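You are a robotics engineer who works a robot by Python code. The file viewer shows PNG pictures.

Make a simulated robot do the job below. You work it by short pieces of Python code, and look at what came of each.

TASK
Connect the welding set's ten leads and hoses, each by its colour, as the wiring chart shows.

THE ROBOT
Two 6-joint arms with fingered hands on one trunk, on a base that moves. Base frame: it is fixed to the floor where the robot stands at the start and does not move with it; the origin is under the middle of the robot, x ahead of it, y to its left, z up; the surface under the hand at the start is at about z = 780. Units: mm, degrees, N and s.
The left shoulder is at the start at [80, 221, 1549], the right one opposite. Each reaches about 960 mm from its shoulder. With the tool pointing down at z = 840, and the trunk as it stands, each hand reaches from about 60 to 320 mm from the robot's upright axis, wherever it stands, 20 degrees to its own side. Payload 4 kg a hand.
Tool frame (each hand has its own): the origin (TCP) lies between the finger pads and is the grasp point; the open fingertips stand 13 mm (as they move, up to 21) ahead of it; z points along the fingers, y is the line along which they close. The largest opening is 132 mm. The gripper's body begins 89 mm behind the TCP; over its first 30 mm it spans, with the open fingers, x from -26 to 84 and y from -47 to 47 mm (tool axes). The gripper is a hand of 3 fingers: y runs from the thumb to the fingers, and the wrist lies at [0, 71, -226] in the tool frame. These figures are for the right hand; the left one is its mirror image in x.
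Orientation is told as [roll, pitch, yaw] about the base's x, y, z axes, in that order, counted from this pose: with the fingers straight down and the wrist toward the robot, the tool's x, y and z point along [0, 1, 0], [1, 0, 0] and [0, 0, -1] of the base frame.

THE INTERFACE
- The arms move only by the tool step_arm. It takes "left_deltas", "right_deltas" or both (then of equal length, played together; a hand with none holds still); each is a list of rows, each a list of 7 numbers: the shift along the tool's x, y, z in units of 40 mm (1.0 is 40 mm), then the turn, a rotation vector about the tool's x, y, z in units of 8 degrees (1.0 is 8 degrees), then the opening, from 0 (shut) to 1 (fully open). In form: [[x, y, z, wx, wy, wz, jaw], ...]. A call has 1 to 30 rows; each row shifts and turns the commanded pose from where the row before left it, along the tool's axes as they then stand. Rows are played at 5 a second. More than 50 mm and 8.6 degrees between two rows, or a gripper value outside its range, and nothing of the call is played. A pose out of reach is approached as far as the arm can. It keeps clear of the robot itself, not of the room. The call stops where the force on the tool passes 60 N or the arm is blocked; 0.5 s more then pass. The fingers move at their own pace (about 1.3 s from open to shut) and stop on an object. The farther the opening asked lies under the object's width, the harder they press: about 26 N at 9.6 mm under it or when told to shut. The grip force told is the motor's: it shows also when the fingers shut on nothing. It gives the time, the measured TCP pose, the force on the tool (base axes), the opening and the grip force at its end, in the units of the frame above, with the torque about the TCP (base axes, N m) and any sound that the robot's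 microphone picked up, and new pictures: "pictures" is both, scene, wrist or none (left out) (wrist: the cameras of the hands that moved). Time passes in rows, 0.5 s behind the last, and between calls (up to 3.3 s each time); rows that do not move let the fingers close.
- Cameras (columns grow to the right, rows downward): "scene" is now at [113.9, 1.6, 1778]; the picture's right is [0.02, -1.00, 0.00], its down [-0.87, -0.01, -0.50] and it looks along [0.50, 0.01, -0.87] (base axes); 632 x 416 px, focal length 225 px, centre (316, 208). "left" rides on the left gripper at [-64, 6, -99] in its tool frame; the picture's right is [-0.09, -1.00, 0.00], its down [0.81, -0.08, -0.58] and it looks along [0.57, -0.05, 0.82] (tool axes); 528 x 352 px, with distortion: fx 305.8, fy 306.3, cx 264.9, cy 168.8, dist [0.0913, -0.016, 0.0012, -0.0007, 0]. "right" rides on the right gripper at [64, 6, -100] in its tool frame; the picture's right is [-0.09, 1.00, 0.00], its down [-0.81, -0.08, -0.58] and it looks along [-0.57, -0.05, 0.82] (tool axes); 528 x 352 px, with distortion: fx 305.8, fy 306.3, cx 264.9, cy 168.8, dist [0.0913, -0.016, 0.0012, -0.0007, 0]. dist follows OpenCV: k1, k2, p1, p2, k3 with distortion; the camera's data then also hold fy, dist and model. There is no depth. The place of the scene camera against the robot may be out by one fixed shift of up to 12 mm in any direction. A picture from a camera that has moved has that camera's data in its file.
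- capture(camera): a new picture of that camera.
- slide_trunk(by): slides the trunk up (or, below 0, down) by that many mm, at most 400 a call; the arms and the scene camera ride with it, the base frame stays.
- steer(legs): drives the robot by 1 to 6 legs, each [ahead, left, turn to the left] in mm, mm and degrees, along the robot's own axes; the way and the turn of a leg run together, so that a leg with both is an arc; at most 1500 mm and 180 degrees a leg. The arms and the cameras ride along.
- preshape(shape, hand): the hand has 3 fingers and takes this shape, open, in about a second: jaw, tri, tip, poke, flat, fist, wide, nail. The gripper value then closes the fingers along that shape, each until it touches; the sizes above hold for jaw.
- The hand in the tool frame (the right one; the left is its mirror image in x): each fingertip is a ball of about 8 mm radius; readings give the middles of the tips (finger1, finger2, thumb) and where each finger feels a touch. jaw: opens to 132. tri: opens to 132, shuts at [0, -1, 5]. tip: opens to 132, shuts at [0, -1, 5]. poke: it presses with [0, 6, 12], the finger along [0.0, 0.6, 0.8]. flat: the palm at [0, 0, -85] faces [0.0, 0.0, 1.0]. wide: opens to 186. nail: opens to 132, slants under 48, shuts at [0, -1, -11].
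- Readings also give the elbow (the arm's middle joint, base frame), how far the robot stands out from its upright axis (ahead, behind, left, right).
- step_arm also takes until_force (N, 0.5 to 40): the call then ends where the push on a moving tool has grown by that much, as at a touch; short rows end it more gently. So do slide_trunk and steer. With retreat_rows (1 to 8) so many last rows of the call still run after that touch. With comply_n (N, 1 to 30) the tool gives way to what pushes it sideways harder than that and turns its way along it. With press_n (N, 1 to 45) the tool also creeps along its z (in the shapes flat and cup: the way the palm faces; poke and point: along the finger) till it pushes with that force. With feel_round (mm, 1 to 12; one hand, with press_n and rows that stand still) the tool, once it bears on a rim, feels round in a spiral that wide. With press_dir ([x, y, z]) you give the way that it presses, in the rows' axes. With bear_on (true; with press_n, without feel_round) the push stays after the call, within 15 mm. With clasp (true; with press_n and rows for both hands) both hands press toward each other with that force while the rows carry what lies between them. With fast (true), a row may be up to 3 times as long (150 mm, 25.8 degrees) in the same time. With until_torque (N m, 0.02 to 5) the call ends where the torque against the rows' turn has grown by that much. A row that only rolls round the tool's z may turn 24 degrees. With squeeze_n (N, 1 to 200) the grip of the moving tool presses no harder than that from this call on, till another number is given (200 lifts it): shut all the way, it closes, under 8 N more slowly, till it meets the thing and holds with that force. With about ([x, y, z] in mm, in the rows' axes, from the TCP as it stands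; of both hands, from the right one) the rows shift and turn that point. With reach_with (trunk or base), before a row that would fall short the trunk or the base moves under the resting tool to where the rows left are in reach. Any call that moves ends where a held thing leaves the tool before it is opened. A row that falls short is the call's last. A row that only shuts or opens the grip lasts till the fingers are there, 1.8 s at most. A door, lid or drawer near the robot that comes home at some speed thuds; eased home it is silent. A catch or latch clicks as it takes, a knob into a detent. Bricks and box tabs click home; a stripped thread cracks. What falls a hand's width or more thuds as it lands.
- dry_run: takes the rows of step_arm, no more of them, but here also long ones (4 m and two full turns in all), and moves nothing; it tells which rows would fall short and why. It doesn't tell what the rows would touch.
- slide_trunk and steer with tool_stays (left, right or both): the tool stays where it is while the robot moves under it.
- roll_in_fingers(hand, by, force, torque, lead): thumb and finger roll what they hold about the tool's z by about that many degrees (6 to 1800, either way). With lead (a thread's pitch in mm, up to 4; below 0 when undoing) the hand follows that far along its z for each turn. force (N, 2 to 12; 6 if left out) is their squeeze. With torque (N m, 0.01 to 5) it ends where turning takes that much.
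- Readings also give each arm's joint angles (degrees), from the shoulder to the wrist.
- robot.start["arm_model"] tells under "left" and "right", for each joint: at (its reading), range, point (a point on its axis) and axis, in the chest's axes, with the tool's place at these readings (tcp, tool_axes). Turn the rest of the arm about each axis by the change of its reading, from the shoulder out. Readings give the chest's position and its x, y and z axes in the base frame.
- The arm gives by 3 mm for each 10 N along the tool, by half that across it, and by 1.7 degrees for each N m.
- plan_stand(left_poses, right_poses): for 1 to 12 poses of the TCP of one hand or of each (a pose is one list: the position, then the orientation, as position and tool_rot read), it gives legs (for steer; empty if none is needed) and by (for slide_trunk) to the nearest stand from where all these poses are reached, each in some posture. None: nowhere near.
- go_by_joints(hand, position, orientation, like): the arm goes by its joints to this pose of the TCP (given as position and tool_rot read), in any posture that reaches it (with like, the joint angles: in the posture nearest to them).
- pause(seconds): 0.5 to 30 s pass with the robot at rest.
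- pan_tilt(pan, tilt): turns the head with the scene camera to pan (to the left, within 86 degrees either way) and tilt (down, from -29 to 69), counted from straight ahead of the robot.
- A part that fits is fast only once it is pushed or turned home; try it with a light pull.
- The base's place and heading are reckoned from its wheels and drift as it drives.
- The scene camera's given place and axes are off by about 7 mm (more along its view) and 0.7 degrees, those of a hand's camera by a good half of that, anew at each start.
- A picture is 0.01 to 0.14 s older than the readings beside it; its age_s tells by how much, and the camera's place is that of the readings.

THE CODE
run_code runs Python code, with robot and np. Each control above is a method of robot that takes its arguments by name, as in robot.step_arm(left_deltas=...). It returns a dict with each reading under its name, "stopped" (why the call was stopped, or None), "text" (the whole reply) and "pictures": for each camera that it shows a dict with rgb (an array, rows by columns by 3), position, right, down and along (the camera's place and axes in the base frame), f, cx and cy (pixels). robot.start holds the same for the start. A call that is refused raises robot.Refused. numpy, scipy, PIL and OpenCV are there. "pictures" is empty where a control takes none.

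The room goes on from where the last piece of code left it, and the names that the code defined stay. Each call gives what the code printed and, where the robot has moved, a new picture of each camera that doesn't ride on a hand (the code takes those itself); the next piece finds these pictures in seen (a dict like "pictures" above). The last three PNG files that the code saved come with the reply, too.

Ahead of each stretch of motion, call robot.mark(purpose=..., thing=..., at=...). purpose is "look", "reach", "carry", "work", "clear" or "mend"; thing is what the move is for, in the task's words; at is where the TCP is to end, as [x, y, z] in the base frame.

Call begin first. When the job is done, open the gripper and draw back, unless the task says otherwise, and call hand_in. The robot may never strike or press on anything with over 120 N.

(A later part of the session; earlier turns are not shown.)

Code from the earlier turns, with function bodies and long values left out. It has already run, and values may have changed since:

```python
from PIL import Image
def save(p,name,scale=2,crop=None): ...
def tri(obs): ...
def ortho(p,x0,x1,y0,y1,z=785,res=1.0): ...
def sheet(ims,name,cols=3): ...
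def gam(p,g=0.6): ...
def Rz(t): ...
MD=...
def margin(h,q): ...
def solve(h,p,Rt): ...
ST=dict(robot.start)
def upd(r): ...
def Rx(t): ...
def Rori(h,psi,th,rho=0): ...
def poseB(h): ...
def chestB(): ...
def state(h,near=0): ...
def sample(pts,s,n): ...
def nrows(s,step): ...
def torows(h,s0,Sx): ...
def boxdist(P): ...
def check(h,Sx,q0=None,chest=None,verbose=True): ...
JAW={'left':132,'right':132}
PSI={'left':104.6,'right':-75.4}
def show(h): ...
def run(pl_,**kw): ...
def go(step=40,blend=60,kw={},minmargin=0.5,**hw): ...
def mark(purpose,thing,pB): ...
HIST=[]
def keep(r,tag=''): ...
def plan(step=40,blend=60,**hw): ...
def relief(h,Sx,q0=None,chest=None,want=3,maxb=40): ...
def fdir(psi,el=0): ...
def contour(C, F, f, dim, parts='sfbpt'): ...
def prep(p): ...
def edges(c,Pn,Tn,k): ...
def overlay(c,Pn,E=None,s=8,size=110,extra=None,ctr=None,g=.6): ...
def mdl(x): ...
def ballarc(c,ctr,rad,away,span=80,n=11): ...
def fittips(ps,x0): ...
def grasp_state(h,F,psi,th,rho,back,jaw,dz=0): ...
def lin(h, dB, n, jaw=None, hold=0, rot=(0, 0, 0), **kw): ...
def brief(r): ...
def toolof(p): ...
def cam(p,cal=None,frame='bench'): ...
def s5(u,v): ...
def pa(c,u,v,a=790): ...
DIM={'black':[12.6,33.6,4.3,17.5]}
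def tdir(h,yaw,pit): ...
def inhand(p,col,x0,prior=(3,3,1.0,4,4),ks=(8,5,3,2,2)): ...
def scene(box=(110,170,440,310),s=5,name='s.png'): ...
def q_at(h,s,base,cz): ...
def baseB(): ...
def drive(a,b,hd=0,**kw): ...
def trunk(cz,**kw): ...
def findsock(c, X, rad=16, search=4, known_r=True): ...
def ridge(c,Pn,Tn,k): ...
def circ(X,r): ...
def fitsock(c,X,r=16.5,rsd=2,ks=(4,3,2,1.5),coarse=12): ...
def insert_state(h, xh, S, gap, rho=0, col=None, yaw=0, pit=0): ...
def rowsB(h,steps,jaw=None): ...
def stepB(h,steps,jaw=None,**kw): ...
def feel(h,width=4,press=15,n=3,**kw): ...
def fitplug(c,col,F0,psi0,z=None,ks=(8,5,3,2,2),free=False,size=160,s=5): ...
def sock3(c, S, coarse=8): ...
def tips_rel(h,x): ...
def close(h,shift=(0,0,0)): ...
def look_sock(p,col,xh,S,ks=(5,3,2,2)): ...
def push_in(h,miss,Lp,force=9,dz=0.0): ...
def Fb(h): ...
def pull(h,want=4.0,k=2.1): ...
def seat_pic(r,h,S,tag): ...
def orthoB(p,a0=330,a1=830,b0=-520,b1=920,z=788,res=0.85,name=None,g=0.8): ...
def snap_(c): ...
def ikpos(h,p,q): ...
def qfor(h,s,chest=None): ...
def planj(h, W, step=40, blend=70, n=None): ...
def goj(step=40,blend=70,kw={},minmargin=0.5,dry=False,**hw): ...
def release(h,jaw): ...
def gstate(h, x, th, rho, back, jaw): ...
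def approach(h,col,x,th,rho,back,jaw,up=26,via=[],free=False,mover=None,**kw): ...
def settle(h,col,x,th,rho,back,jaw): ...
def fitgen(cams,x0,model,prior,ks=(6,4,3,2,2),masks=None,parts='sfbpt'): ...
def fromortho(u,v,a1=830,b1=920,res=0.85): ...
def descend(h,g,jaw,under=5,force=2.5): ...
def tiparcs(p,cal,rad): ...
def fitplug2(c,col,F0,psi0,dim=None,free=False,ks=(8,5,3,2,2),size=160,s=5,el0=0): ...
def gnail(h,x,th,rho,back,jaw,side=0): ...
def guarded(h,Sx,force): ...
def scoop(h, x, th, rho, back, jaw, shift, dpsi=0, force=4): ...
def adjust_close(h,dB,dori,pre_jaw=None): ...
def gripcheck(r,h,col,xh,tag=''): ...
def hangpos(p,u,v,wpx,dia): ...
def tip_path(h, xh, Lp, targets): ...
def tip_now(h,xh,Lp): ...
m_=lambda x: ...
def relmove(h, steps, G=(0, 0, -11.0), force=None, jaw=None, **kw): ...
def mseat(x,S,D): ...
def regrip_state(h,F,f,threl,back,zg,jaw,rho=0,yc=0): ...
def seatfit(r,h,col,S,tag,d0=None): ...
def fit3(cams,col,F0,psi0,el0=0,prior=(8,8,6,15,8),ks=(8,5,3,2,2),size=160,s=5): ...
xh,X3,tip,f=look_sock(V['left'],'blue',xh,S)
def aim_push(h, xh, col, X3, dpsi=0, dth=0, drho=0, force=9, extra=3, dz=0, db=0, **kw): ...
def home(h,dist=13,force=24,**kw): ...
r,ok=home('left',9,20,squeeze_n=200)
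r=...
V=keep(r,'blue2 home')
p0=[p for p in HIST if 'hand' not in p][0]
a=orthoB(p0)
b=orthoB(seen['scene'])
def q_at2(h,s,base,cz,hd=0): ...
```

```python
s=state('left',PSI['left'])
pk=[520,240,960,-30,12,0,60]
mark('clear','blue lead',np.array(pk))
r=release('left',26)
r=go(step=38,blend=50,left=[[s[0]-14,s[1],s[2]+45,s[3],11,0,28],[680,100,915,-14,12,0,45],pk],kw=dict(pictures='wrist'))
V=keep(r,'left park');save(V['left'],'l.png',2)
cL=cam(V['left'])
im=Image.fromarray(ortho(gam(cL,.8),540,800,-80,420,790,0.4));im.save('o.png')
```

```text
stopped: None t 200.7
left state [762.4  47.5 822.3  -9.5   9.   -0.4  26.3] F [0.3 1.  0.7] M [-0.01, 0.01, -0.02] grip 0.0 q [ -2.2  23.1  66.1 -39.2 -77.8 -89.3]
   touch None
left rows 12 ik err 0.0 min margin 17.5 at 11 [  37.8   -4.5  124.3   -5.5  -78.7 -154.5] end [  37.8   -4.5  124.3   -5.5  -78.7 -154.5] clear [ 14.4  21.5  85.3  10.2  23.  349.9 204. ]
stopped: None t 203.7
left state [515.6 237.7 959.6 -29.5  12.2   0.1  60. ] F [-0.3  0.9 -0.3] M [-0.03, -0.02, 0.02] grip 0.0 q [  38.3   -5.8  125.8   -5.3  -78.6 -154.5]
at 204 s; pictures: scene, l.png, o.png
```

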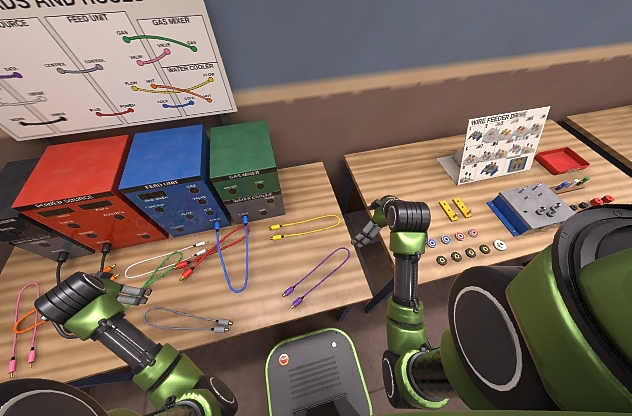

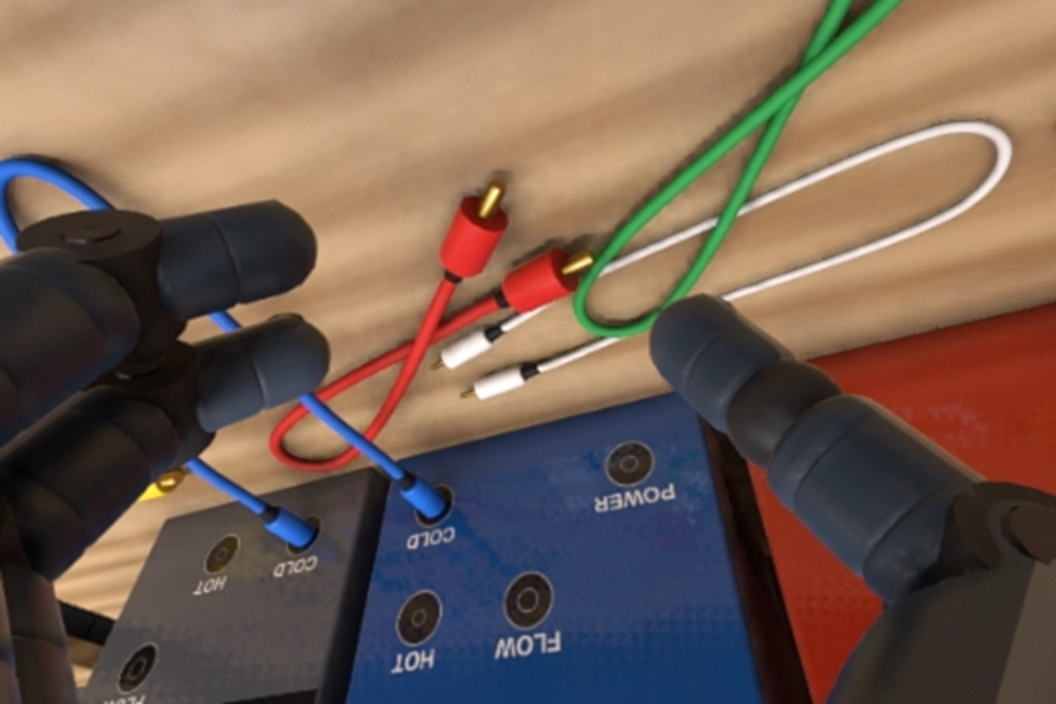

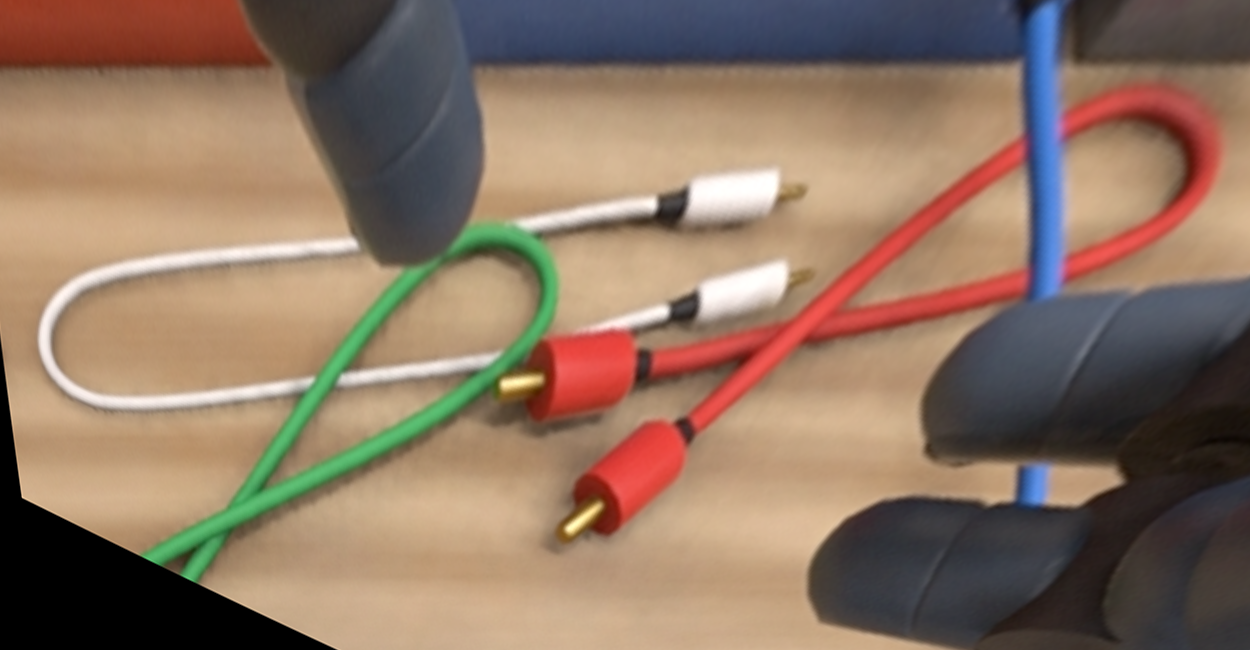

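```python
DIM['red']=DIM['black']
xB,imB=fitplug2(cL,'red',[598,181],131,size=110,s=6);xA,imA=fitplug2(cL,'red',[646,204],97,size=110,s=6);print(xB,xA)
xf,imf=fitplug2(cL,'red',xB[:2],xB[3],free=True,size=110,s=6);print(xf)
sheet([imB,imA,imf],'z.png',3)
for bb in (-216,-160,-110,-60,-20):
  for cz in (1300,1380):
    print(bb,cz,[q_at2('right',gstate('right',[*xB[:3],ps],13,rho,21,36),(110,bb),cz) for ps,rho in ((131,0),(125,0),(131,-8))])
```

```text
[595.5 183.4 793.3 130.5   1.5] [642.9 206.7 795.7 104.5   5.7]
[596.1 182.8 792.7 130.5   1.1  12.2  33.4   3.7  17.5]
-216 1300 [([-52.0, 54.0, 27.0, 4.0, -39.0, -166.0], 6), ([-53.0, 51.0, 32.0, -3.0, -42.0, -156.0], 16), ([-53.0, 43.0, 45.0, 2.0, -39.0, -165.0], 7)]
-216 1380 [None, None, None]
-160 1300 [([-49.0, 40.0, 53.0, 6.0, -52.0, -169.0], 3), ([-50.0, 38.0, 55.0, 0.0, -52.0, -160.0], 12), ([-50.0, 33.0, 63.0, 5.0, -47.0, -169.0], 3)]
-160 1380 [([-49.0, 45.0, 29.0, 8.0, -33.0, -172.0], 0), ([-50.0, 43.0, 34.0, 0.0, -35.0, -160.0], 12), ([-50.0, 36.0, 45.0, 7.0, -32.0, -172.0], 0)]
-110 1300 [([-46.0, 32.0, 66.0, 8.0, -57.0, -172.0], 0), ([-47.0, 31.0, 68.0, 3.0, -58.0, -164.0], 8), ([-46.0, 27.0, 74.0, 8.0, -52.0, -173.0], -1)]
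-110 1380 [([-46.0, 34.0, 50.0, 10.0, -43.0, -175.0], -3), ([-47.0, 32.0, 53.0, 3.0, -43.0, -165.0], 7), ([-46.0, 27.0, 59.0, 10.0, -38.0, -176.0], -4)]
-60 1300 [([-42.0, 26.0, 76.0, 10.0, -62.0, -176.0], -4), ([-43.0, 25.0, 78.0, 5.0, -62.0, -168.0], 4), ([-42.0, 21.0, 83.0, 11.0, -55.0, -177.0], -5)]
-60 1380 [([-42.0, 26.0, 63.0, 12.0, -49.0, -179.0], -7), ([-43.0, 25.0, 65.0, 6.0, -48.0, -170.0], 2), ([-42.0, 21.0, 70.0, 14.0, -42.0, 179.0], -7)]
-20 1300 [([-39.0, 22.0, 83.0, 13.0, -65.0, -179.0], -7), ([-40.0, 21.0, 85.0, 8.0, -64.0, -171.0], 1), ([-39.0, 17.0, 89.0, 14.0, -58.0, 179.0], -7)]
-20 1380 [([-39.0, 21.0, 70.0, 14.0, -52.0, 178.0], -6), ([-40.0, 20.0, 72.0, 9.0, -51.0, -173.0], -1), ([-39.0, 16.0, 76.0, 17.0, -45.0, 175.0], -3)]
at 204 s; pictures: z.png
```

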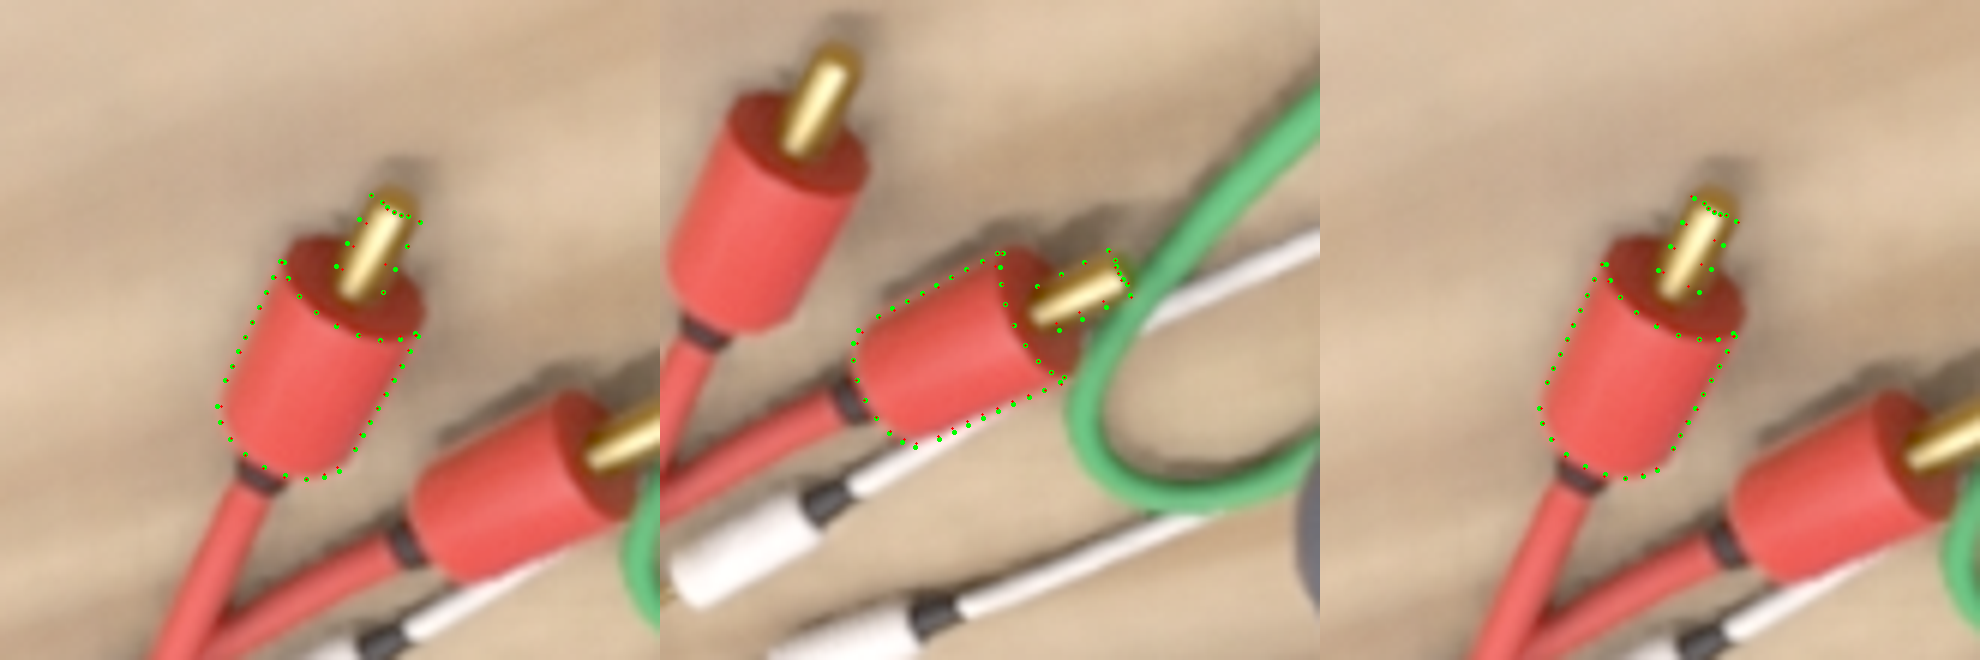

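```python
def qa(h,s,bb,cz=1420,ba=110):
    o=q_at2(h,s,(ba,bb),cz);return None if o is None else ([int(v) for v in o[0]],o[1])
for bb in (-130,-100,-70):
    print('base',bb)
    for w in [gstate('right',[*xB[:3],123],13,0,21,36),[590,195,870,120,35,0],[570,245,1020,115,58,0],[560,280,1200,110,75,0],[570,290,1400,100,85,0]]:
        print('   ',np.round(w[:6]),qa('right',w,bb))
for psi in (0,30,50,70,90):
    print(psi,[qa('right',[590,290,1400,psi,85,0],bb) for bb in (-100,100,280)])
```

```text
base -130
    [607. 165. 797. 123.  13.   0.] ([-48, 39, 33, 0, -31, -160], 12)
    [590 195 870 120  35   0] ([-45, 32, 53, 25, -38, -165], 7)
    [ 570  245 1020  115   58    0] ([-45, 29, 72, 36, -43, -150], 22)
    [ 560  280 1200  110   75    0] ([-47, 33, 86, 31, -46, -127], 45)
    [ 570  290 1400  100   85    0] ([-49, 45, 96, 13, -55, -101], 51)
base -100
    [607. 165. 797. 123.  13.   0.] ([-46, 32, 45, 2, -36, -163], 9)
    [590 195 870 120  35   0] ([-42, 27, 60, 26, -42, -167], 5)
    [ 570  245 1020  115   58    0] ([-42, 26, 77, 37, -46, -151], 21)
    [ 560  280 1200  110   75    0] ([-44, 30, 91, 33, -49, -128], 44)
    [ 570  290 1400  100   85    0] ([-47, 42, 101, 15, -58, -102], 46)
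base -70
    [607. 165. 797. 123.  13.   0.] ([-44, 27, 54, 4, -40, -166], 6)
    [590 195 870 120  35   0] ([-40, 24, 66, 27, -45, -168], 4)
    [ 570  245 1020  115   58    0] ([-40, 22, 82, 38, -49, -152], 20)
    [ 560  280 1200  110   75    0] ([-42, 27, 96, 35, -51, -129], 43)
    [ 570  290 1400  100   85    0] ([-45, 40, 106, 17, -61, -103], 41)
0 [([-75, 72, 37, -95, -115, -23], 0), ([-70, 42, 101, -104, -105, -58], 10), ([-60, 28, 134, -98, -97, -75], 13)]
30 [([-73, 50, 84, -82, -88, -47], 27), ([-64, 31, 125, -74, -88, -71], 22), ([-46, 21, 152, -56, -90, -87], -5)]
50 [([-67, 43, 99, -61, -74, -60], 40), ([-54, 28, 134, -45, -81, -80], 13), ([-27, 20, 156, -17, -90, -92], -9)]
70 [([-59, 40, 105, -32, -64, -75], 42), ([-41, 27, 136, -11, -77, -90], 11), ([-10, 22, 150, 20, -86, -96], -3)]
90 [([-49, 41, 102, 1, -58, -93], 45), ([-29, 30, 129, 21, -74, -101], 18), ([-1, 26, 138, 49, -83, -105], 9)]
at 204 s; pictures: none, as the robot has not moved
```

```python
g=gstate('right',[*xB[:3],124],13,0,21,34)
mark('reach','red lead',g)
r=upd(robot.preshape(shape='jaw',hand='right'));JAW['right']=132;brief(r)
r=drive(110,-112)
g1=g.copy();g1[2]+=30;g1[:3]-=6*fdir(124)
r=goj(right=[[590,20,930],g1],kw=dict(pictures='wrist'))
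V=keep(r,'pre red');cR=cam(V['right']);x,im=fitplug2(cR,'red',xB[:2],xB[3],ks=(14,10,6,4,3,2));print(x);sheet([im],'z.png',1);save(V['right'],'r.png',2)
```

```text
stopped: None t 204.6
stopped: None t 206.6
base [ 107.  -114.7    0. ]
left state [514.5 338.9 959.  -30.2  11.9   0.3  60. ] F [-0.2  0.6  0.1] M [0.02, 0.01, -0.01] grip 0.1 q [  38.3   -5.8  125.8   -5.2  -78.5 -155. ]
right state [ 540.6 -380.1  999.7   51.4   22.3    0.1  131.8] F [-0.7 -0.6 -0.9] M [-0.0, 0.01, -0.05] grip 0.0 q [  15.5  -13.4  138.2    1.   -79.9 -148.6]
right rows 17 ik err 0.0 min margin 7.8 at 16 [ -46.5   33.4   49.     2.7  -40.9 -164.2] end [ -46.5   33.4   49.     2.7  -40.9 -164.2] clear [128.9 143.1 110.9 159.  154.3 371.4 279.6]
stopped: None t 211.3
right state [612.  159.6 827.3 124.1  13.   -0.1  34. ] F [-0.3 -0.1  0.7] M [0.01, -0.02, 0.02] grip 0.0 q [ -46.5   32.1   51.7    2.6  -41.9 -164.2]
[599.  178.3 795.8 130.5   5.8]
at 211 s; pictures: scene, z.png, r.png
```

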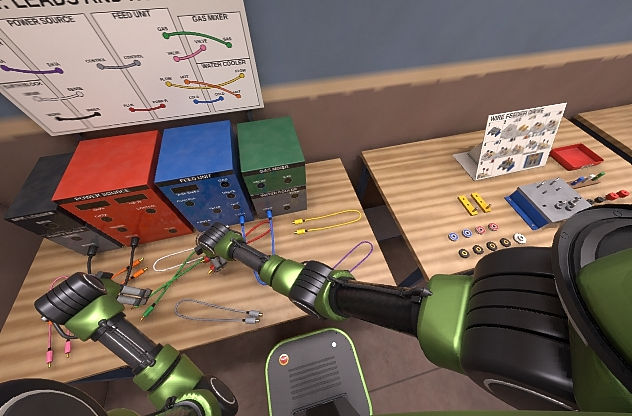

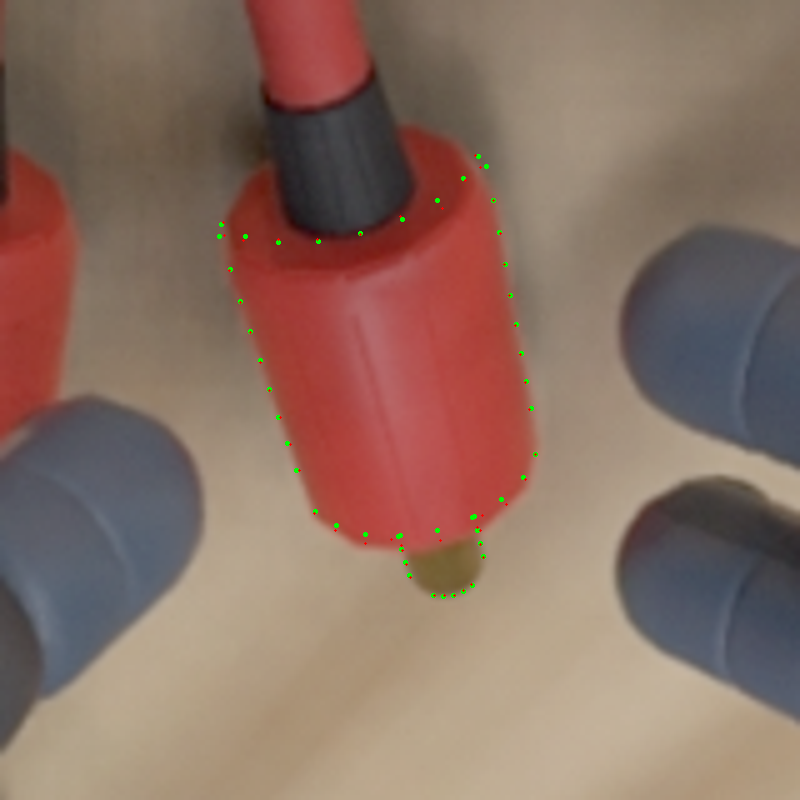

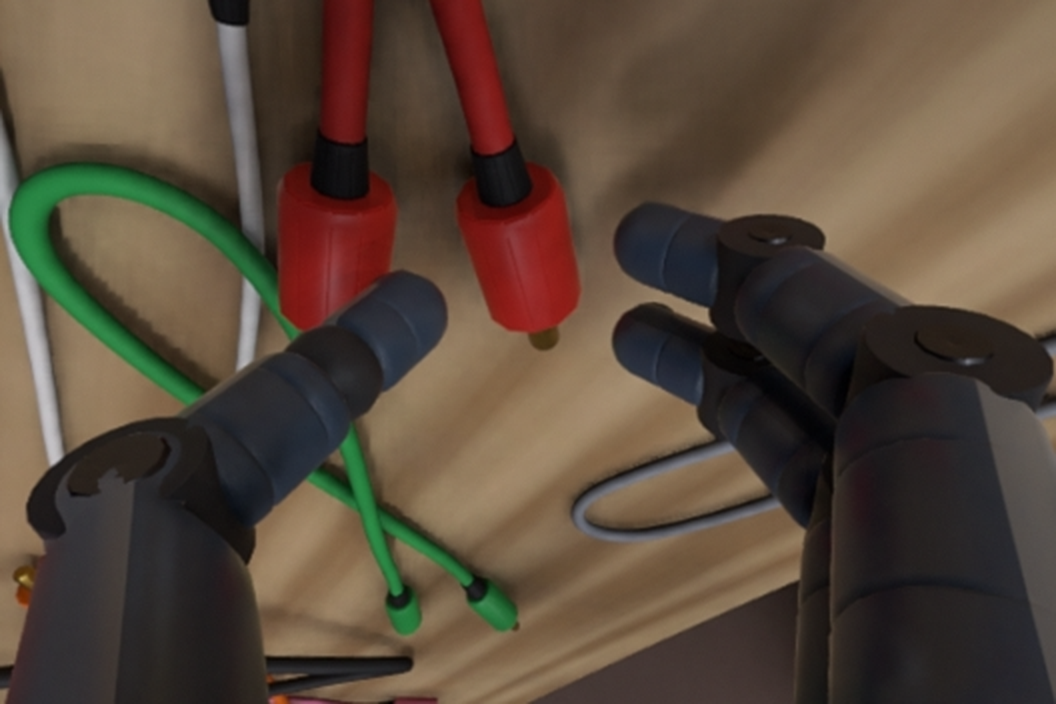

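```python
x,im=fitplug(cR,'red',[596,181.5],130.5,ks=(4,3,2,2));print(x)
xg=x.copy();xg[3]=126
g=gstate('right',xg,13,-9,21,32);g[:3]+=1.2*Rori('right',*g[3:6])[:,1]*[1,1,0];print(g)
r=descend('right',g,32)
c=cam(keep(r,'at red')['right']);x3,im2=fitplug(c,'red',x[:3],x[3],ks=(6,4,3,2));print(x3);tips_rel('right',x3);sheet([im,im2],'z.png',2);save(HIST[-1],'r.png',2)
```

```text
[596.5 182.  792.6 129.7]
[608.  162.1 800.3 126.   13.   -9.   32. ]
right rows 12 ik err 0.0 min margin 4.5 at 11 [ -47.    28.3   50.     3.5  -27.9 -167.5] end [ -47.    28.3   50.     3.5  -27.9 -167.5] clear [132.1 147.3 112.7 158.9 159.9 377.5 285.7]
stopped: stopped in row 11 (right hand): the force on the tool changed by as much as was asked; the commanded pose now lies on the row's line, as far along as the tool got t 214.0
   stopped in row 11 (right hand): the force on the tool changed by as much as was asked; the commanded pose now lies on the row's line, as far along as the tool got
right state [607.7 161.3 801.  125.9  12.9  -8.9  32. ] F [ 0.2 -0.9  0.8] M [-0.04, 0.02, -0.02] grip 0.0 q [ -47.4   27.2   53.3    2.3  -30.1 -166.3]
   touch [[15.4, 23.2, 13.7], None, None]
[596.2 182.1 792.6 129.9]
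   along -32.7 side 27.5 up -3.2
   along -8.5 side 27.1 up 2.2
   along -23.4 side -20.7 up 8.3
at 214 s; pictures: scene, z.png, r.png
```

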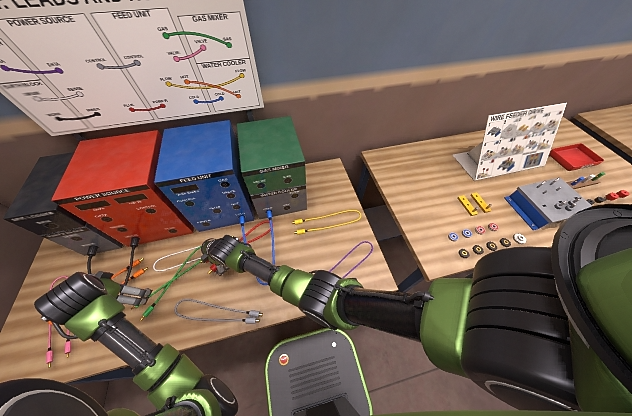

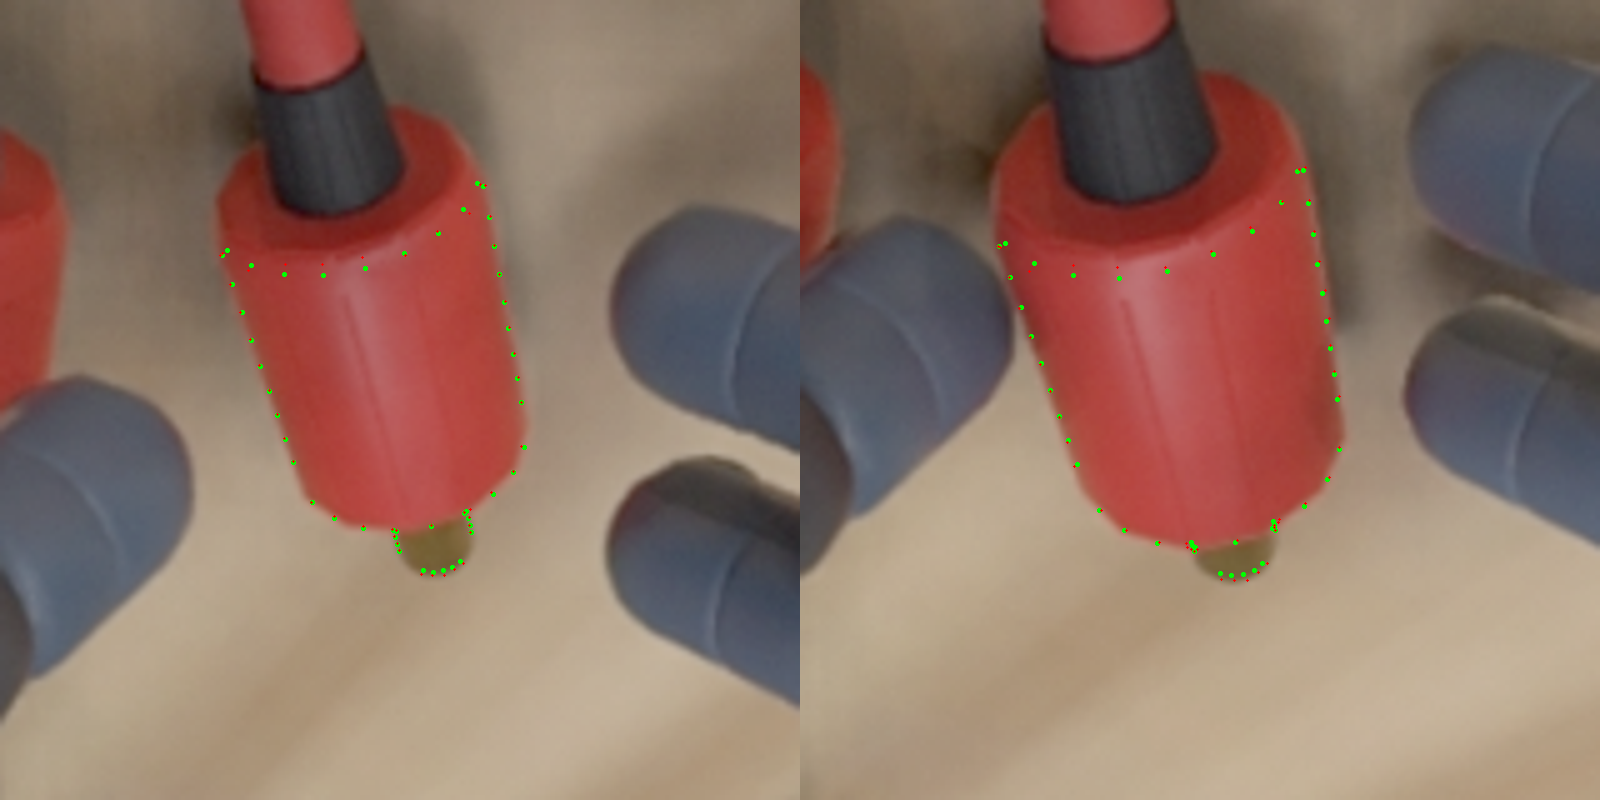

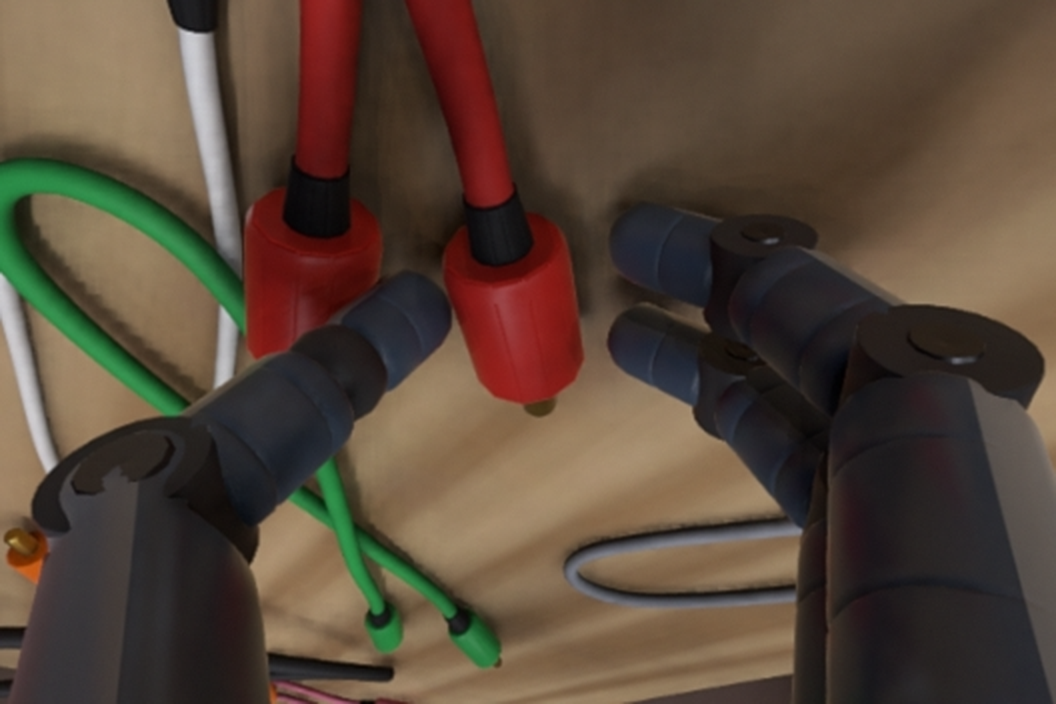

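```python
yv=Rori('right',126,0,0)[:,1]*[1,1,0];fv=fdir(126)
d=2.0*yv+0.6*fv
r=relmove('right',[[d[0],d[1],-0.15,0,0,4.5]]*2,G=(0,24,5),force=4)
c=cam(keep(r,'at red')['right']);x3,im2=fitplug(c,'red',x3[:3],x3[3],ks=(8,6,4,3,2));print(x3);tips_rel('right',x3)
T=np.array([poseB('right')[0]+poseB('right')[1]@np.array(t) for t in ST['right_fingertips']]);print(T)
if T[2,2]<795.5:
    r=close('right')
    xh,im=gripcheck(r,'right','red',[-19.5,1,9,0,13],'red closed');sheet([im2,im],'z.png',2)
save(HIST[-1],'r.png',2)
```

```text
stopped: None t 215.1
right state [603.1 162.1 797.8 126.1  12.7   0.2  32. ] F [0.6 0.7 2.3] M [-0.05, 0.04, 0.02] grip 0.0 q [ -47.    33.7   44.1    4.2  -36.3 -166.9]
   touch [[15.9, 22.5, 14.1], None, None] tips [[12.4, 23.4, 5.5], [-12.3, 24.2, 5.4], [-0.7, -24.9, 4.3]] front 672.0
[590.1 177.5 792.6 145.4]
   along -22.1 side 31.1 up -2.8
   along 0.9 side 23.8 up 2.7
   along -26.2 side -18.7 up 1.1
[[590.6 139.5 789.8]
 [575.8 158.5 795.3]
 [622.3 178.  793.7]]
stopped: None t 216.7
right state [602.4 161.2 797.3 126.1  12.7   0.2  23.7] F [-0.7 -0.6 -0.1] M [0.0, -0.01, 0.02] grip 18.4 q [ -47.    33.8   43.9    4.2  -36.3 -166.9]
   touch [[12.5, 10.9, 6.0], [-12.3, 11.7, 5.4], [1.2, -14.1, 2.8]]
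   tips [[11.9, 15.5, 3.7], [-12.5, 18.3, 5.2], [0.0, -20.3, 2.0]]
   inhand [-18.9   0.8   7.2   5.6  10.7] axis beyond tips [-1.9, 1.1, 1.2] tips [[11.9, 15.5, 3.7], [-12.5, 18.3, 5.2], [0.0, -20.3, 2.0]] touch [[12.5, 10.9, 6.0], [-12.3, 11.7, 5.4], [1.2, -14.1, 2.8]]
at 217 s; pictures: scene, z.png, r.png
```

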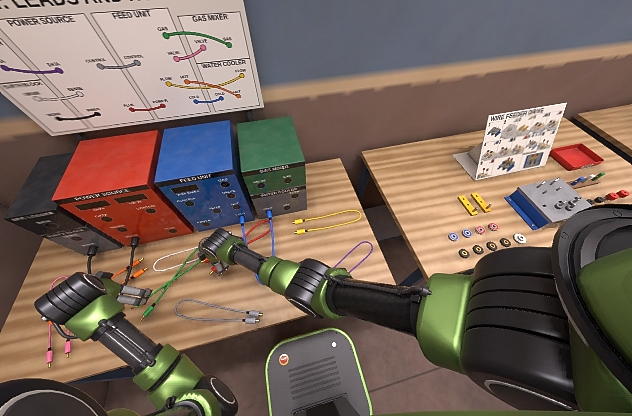

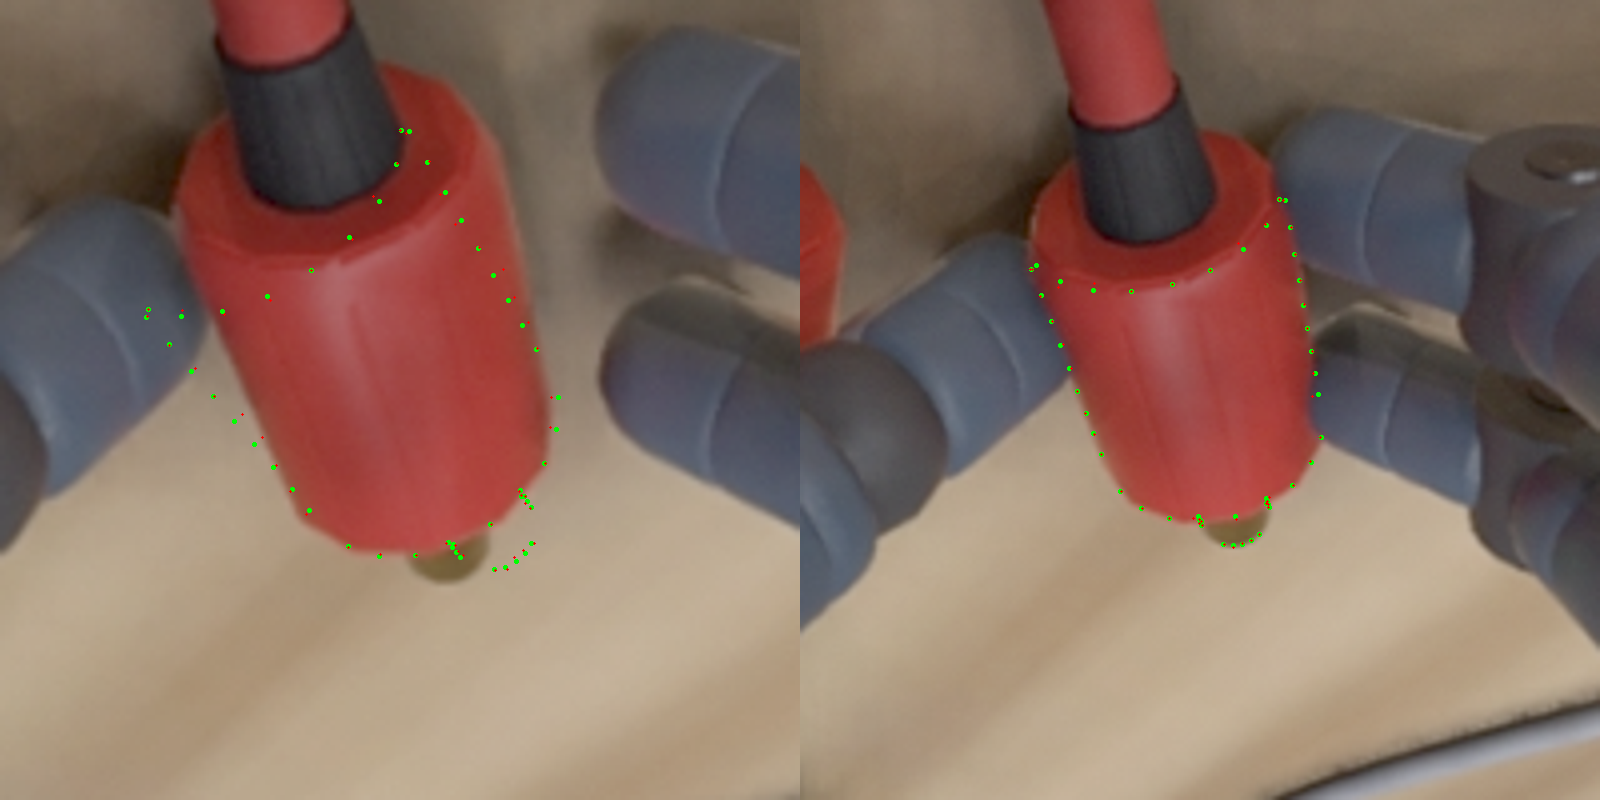

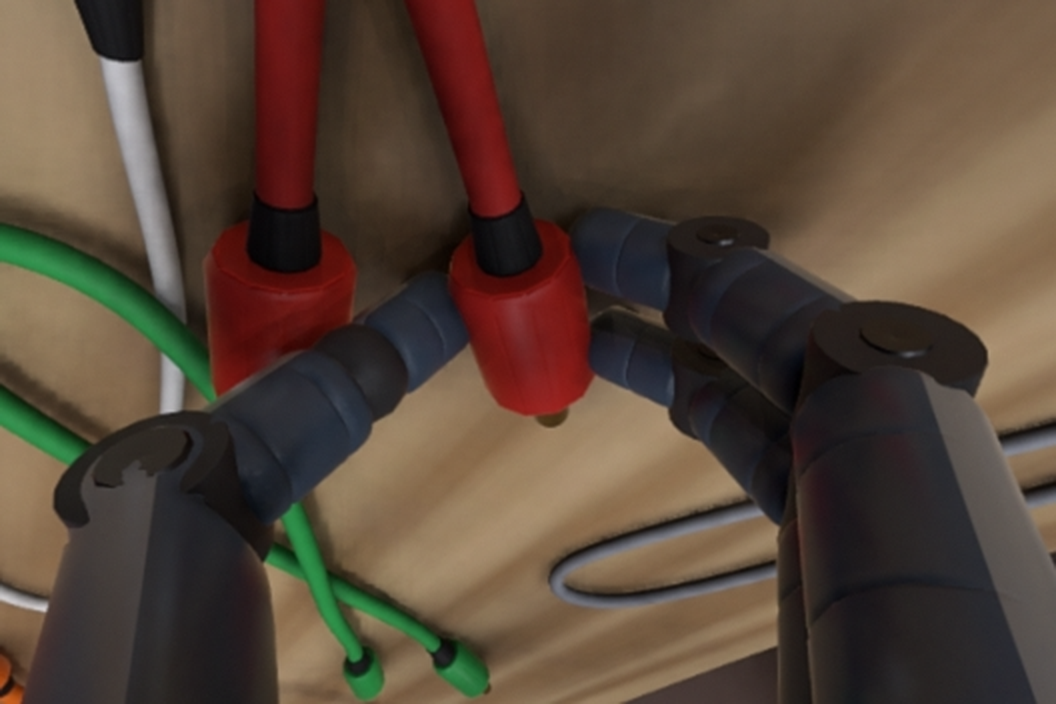

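```python
W=[[592,185,860,122,32,0,0],[580,235,1010,116,58,0,0],[595,240,1200,112,75,0,0],[630,220,1390,105,85,0,0],[640,210,1450,90,86,0,0]]
mark('carry','red lead',insert_state('right',xh,[784.5,324,831],0))
r=go(step=36,blend=70,right=W,kw=dict(pictures='wrist'))
xh,im=gripcheck(r,'right','red',xh,'red up');save(HIST[-1],'r.png',2)
pl=snap_('left');save(pl,'l.png',2)
```

```text
relief right (0, -8) 2.0
right rows 23 ik err 0.0 min margin 5.0 at 1 [ -46.2   32.9   47.8    8.3  -38.7 -167. ] end [-39.6  46.1 104.2  11.6 -63.9 -98.2] clear [130.5 139.  117.6 168.4 141.9 312.8 276.5]
stopped: None t 222.1
right state [ 641.9  207.2 1449.6   90.    86.3    0.1   23.3] F [-0.1 -0.2 -2.2] M [0.01, -0.01, 0.0] grip 26.0 q [-39.8  45.7 105.3  11.4 -64.2 -97.9]
   inhand [-20.2   0.3   7.7   4.8   8. ] axis beyond tips [-1.3, 1.7, 2.6] tips [[12.1, 15.1, 4.7], [-12.2, 16.6, 5.0], [0.0, -20.3, 2.0]] touch [[10.3, 9.8, 5.4], [-12.4, 11.6, 4.4], [0.0, -14.4, 2.9]]
at 223 s; pictures: scene, r.png, l.png
```

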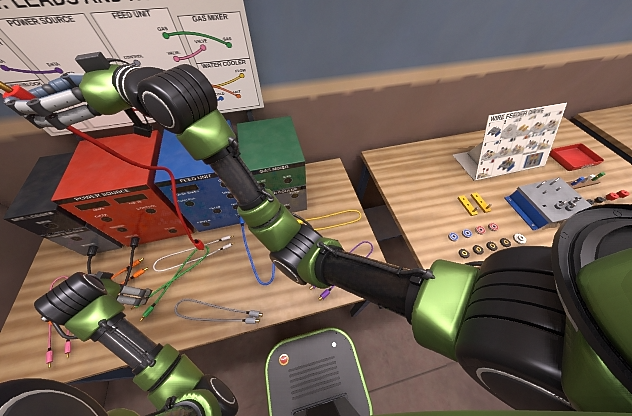

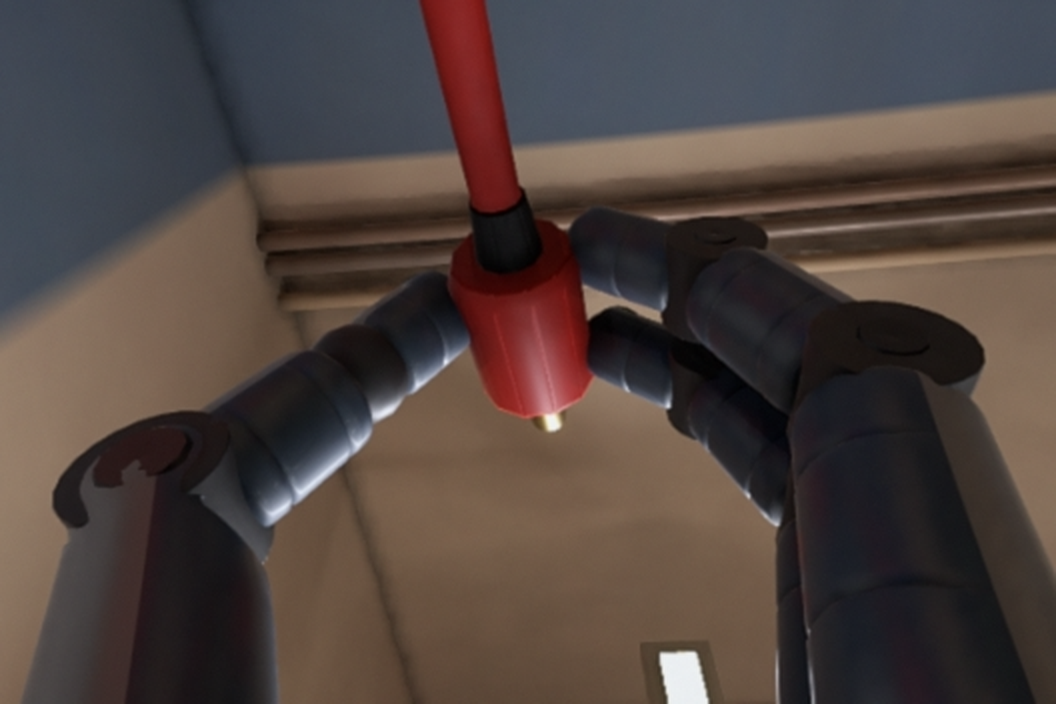

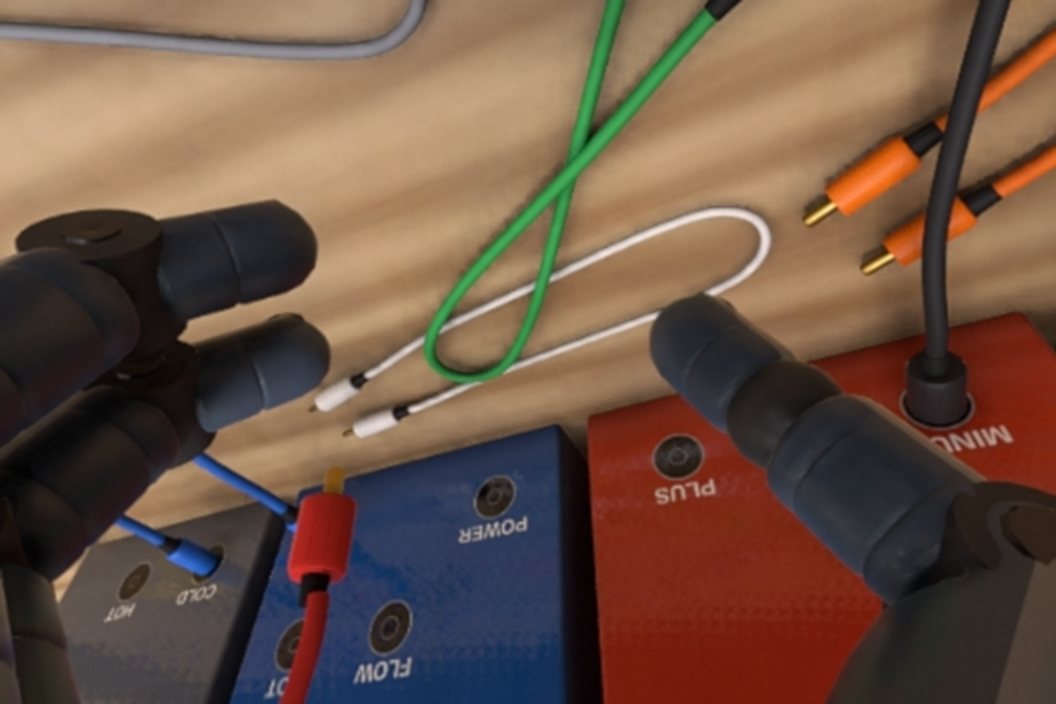

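```python
cl=cam(pl);cs=cam(seen['scene'])
print(tri([(cl,161,268),(cs,199.5,245)]),hangpos(pl,161,268,28,25.2), tri([(cl,168,234),(cs,203,249)]))
for ps in (60,40,20,0):
    print(ps,[qa('right',[640,200,1430,ps,85,0],bb) for bb in (-115,100,275)])
for w in ([640,200,1340,0,80,0],[590,240,1150,0,52,0],[620,300,985,0,28,0],[735,324,830,0,10,0],[735,324,830,0,10,8]): print(w,qa('right',w,275))
print('left',qa('left',[515,340+390,959,-30,12,0],275))
```

```text
[646.7 184.3 917.7] [640. 188. 919.] [644.6 184.8 885.4]
60 [([-54, 41, 111, -36, -71, -77], 36), ([-30, 31, 139, -10, -84, -91], 8), ([3, 29, 147, 23, -90, -95], 0)]
40 [([-62, 44, 103, -64, -79, -65], 36), ([-45, 31, 138, -45, -86, -86], 9), ([-13, 28, 153, -14, -95, -93], -6)]
20 [([-68, 51, 88, -86, -92, -52], 23), ([-55, 34, 129, -75, -90, -77], 18), ([-32, 28, 151, -52, -93, -92], -4)]
0 [([-69, 62, 64, -99, -108, -40], 7), ([-60, 40, 114, -97, -98, -68], 17), ([-44, 31, 140, -83, -93, -84], 7)]
[640, 200, 1340, 0, 80, 0] ([-43, 18, 140, -81, -95, -75], 7)
[590, 240, 1150, 0, 52, 0] ([-49, 8, 131, -75, -115, -71], 0)
[620, 300, 985, 0, 28, 0] ([-44, 14, 102, -54, -118, -61], -3)
[735, 324, 830, 0, 10, 0] ([-34, 45, 28, -37, -92, -47], 13)
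[735, 324, 830, 0, 10, 8] ([-31, 38, 43, -31, -92, -52], 23)
left ([38, -6, 125, -5, -78, -155], 17)
at 223 s; pictures: none, as the robot has not moved
```

```python
hp=[672,150,1400,6,85,0,0]
print([qa('right',hp,bb) for bb in (-115,0,100,200,295)])
for w in ([665,150,1330,6,80,0],[605,180,1160,10,54,5],[625,270,985,10,28,8],[735,324,830,5,8,8]): print(w,qa('right',w,295))
r=go(step=30,blend=60,right=[hp],kw=dict(pictures='none'))
r=drive(110,295,tool_stays='right')
pl=snap_('left');save(pl,'l.png',2)
```

```text
[([-65, 51, 82, -93, -99, -46], 16), ([-59, 39, 107, -90, -95, -60], 20), ([-52, 32, 124, -84, -92, -69], 23), ([-41, 26, 137, -74, -90, -77], 10), ([-26, 23, 146, -60, -89, -84], 1)]
[665, 150, 1330, 6, 80, 0] ([-26, 13, 146, -60, -87, -78], 1)
[605, 180, 1160, 10, 54, 5] ([-30, -1, 145, -52, -101, -78], 2)
[625, 270, 985, 10, 28, 8] ([-34, 6, 114, -42, -107, -72], 8)
[735, 324, 830, 5, 8, 8] ([-29, 36, 47, -32, -91, -61], 24)
right rows 18 ik err 0.0 min margin 16.3 at 17 [-64.3  50.7  82.9 -92.9 -98.7 -46.7] end [-64.3  50.7  82.9 -92.9 -98.7 -46.7] clear [341.  352.1 295.4 291.2 362.1 319.1 332.2]
stopped: None t 230.2
right state [ 672.   150.  1400.7    5.9   85.4   -0.2   23.3] F [ 0.6  0.2 -1.2] M [0.01, -0.01, -0.02] grip 25.6 q [-64.8  50.5  83.4 -93.6 -98.8 -46.9]
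stopped: None t 238.0
   cut short: leg 1
base [113.4 254.1  -0.2]
left state [520.4 708.8 958.4 -30.2  11.9   0.2  60. ] F [-0.5 -0.2 -0.2] M [0.03, -0.03, -0.01] grip 0.0 q [  38.4   -5.9  125.9   -5.1  -78.5 -155.1]
right state [ 675.7  153.7 1401.5    5.6   85.2   -0.2   23.3] F [ 0.3 -0.4 -1.3] M [0.0, -0.01, 0.0] grip 26.1 q [-34.1  24.6 143.3 -68.2 -89.1 -81.8]
at 238 s; pictures: scene, l.png
```

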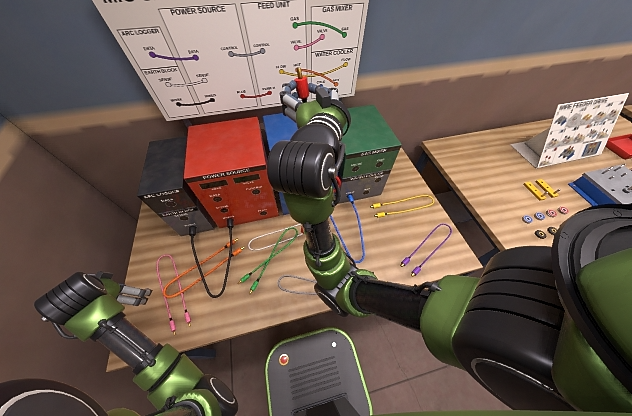

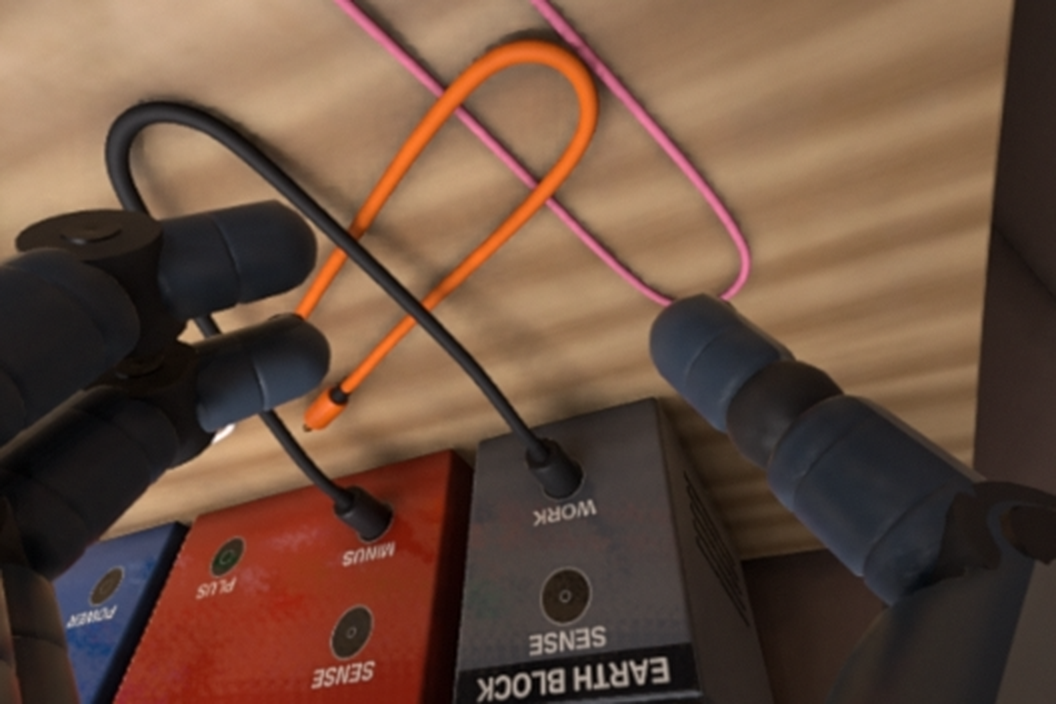

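```python
print(r['text'][:600]);print(chestB()[0])
S=np.array([784.5,324,831.])
for rho in (0,6,10,15):
    w=insert_state('right',xh,S,-2,rho);print(rho,w,qa('right',w,254,1420,113),qa('right',w,254,1380,113))
W=[[668,150,1330,6,80,0,0],[610,165,1170,12,56,5,0],[625,235,990,16,30,10,0],[690,305,870,8,14,10,0],insert_state('right',xh,S,17.5+16,10)]
pl_=plan(36,70,right=W);Q,e,mg=check('right',pl_['right'][0])
```

```text
time: 238.0
left_position: [682.3, 554.7, 958.4]
left_tool_rot: [11.9, 0.2, -134.8]
left_ft_force: [-0.5, -0.1, -0.2]
left_moment: [0.02, -0.04, -0.01]
left_gripper_width: 60.0
left_finger_force: 0.0
left_shape: nail
left_fingertips: [[-11.1, 37.7, -3.0], [11.4, 38.0, -3.2], [-0.2, -39.4, -3.6]]
left_joint angles: [38.4, -5.9, 0.0, 125.9, -5.1, -78.5, -155.1]
left_elbow: [306.6, 410.2, 1041.8]
right_position: [692.6, -21.6, 1401.5]
right_tool_rot: [-85.2, 0.2, 81.0]
right_ft_force: [0.2, -0.5, -1.3]
right_moment: [0.0, -0.01, 0.0]
right_gripper_width: 23.3
right_finger_force: 26.1
right_shape:
[ 116.4  255.1 1419.1]
0 [765.5 325.4 835.8  -4.8   8.    0.    0. ] None None
6 [765.5 324.9 835.9  -4.8   7.5   6.    0. ] None ([-32, 54, 20, -30, -92, -46], 5)
10 [765.5 324.6 836.   -4.9   7.1  10.    0. ] None ([-31, 48, 32, -28, -94, -50], 17)
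15 [765.5 324.1 836.   -5.    6.7  14.9   0. ] ([-29, 50, 22, -24, -83, -48], 7) ([-29, 45, 40, -24, -95, -53], 20)
relief right (-5, 0) 0.0
right rows 21 ik err 0.0 min margin 3.0 at 5 [-35.5   5.7 144.  -62.9 -95.1 -78.7] end [-32.4  41.7  38.3 -27.2 -94.3 -48.4] clear [ 41.6  40.3 112.2  40.   30.2 298.6 180. ]
at 238 s; pictures: none, as the robot has not moved
```

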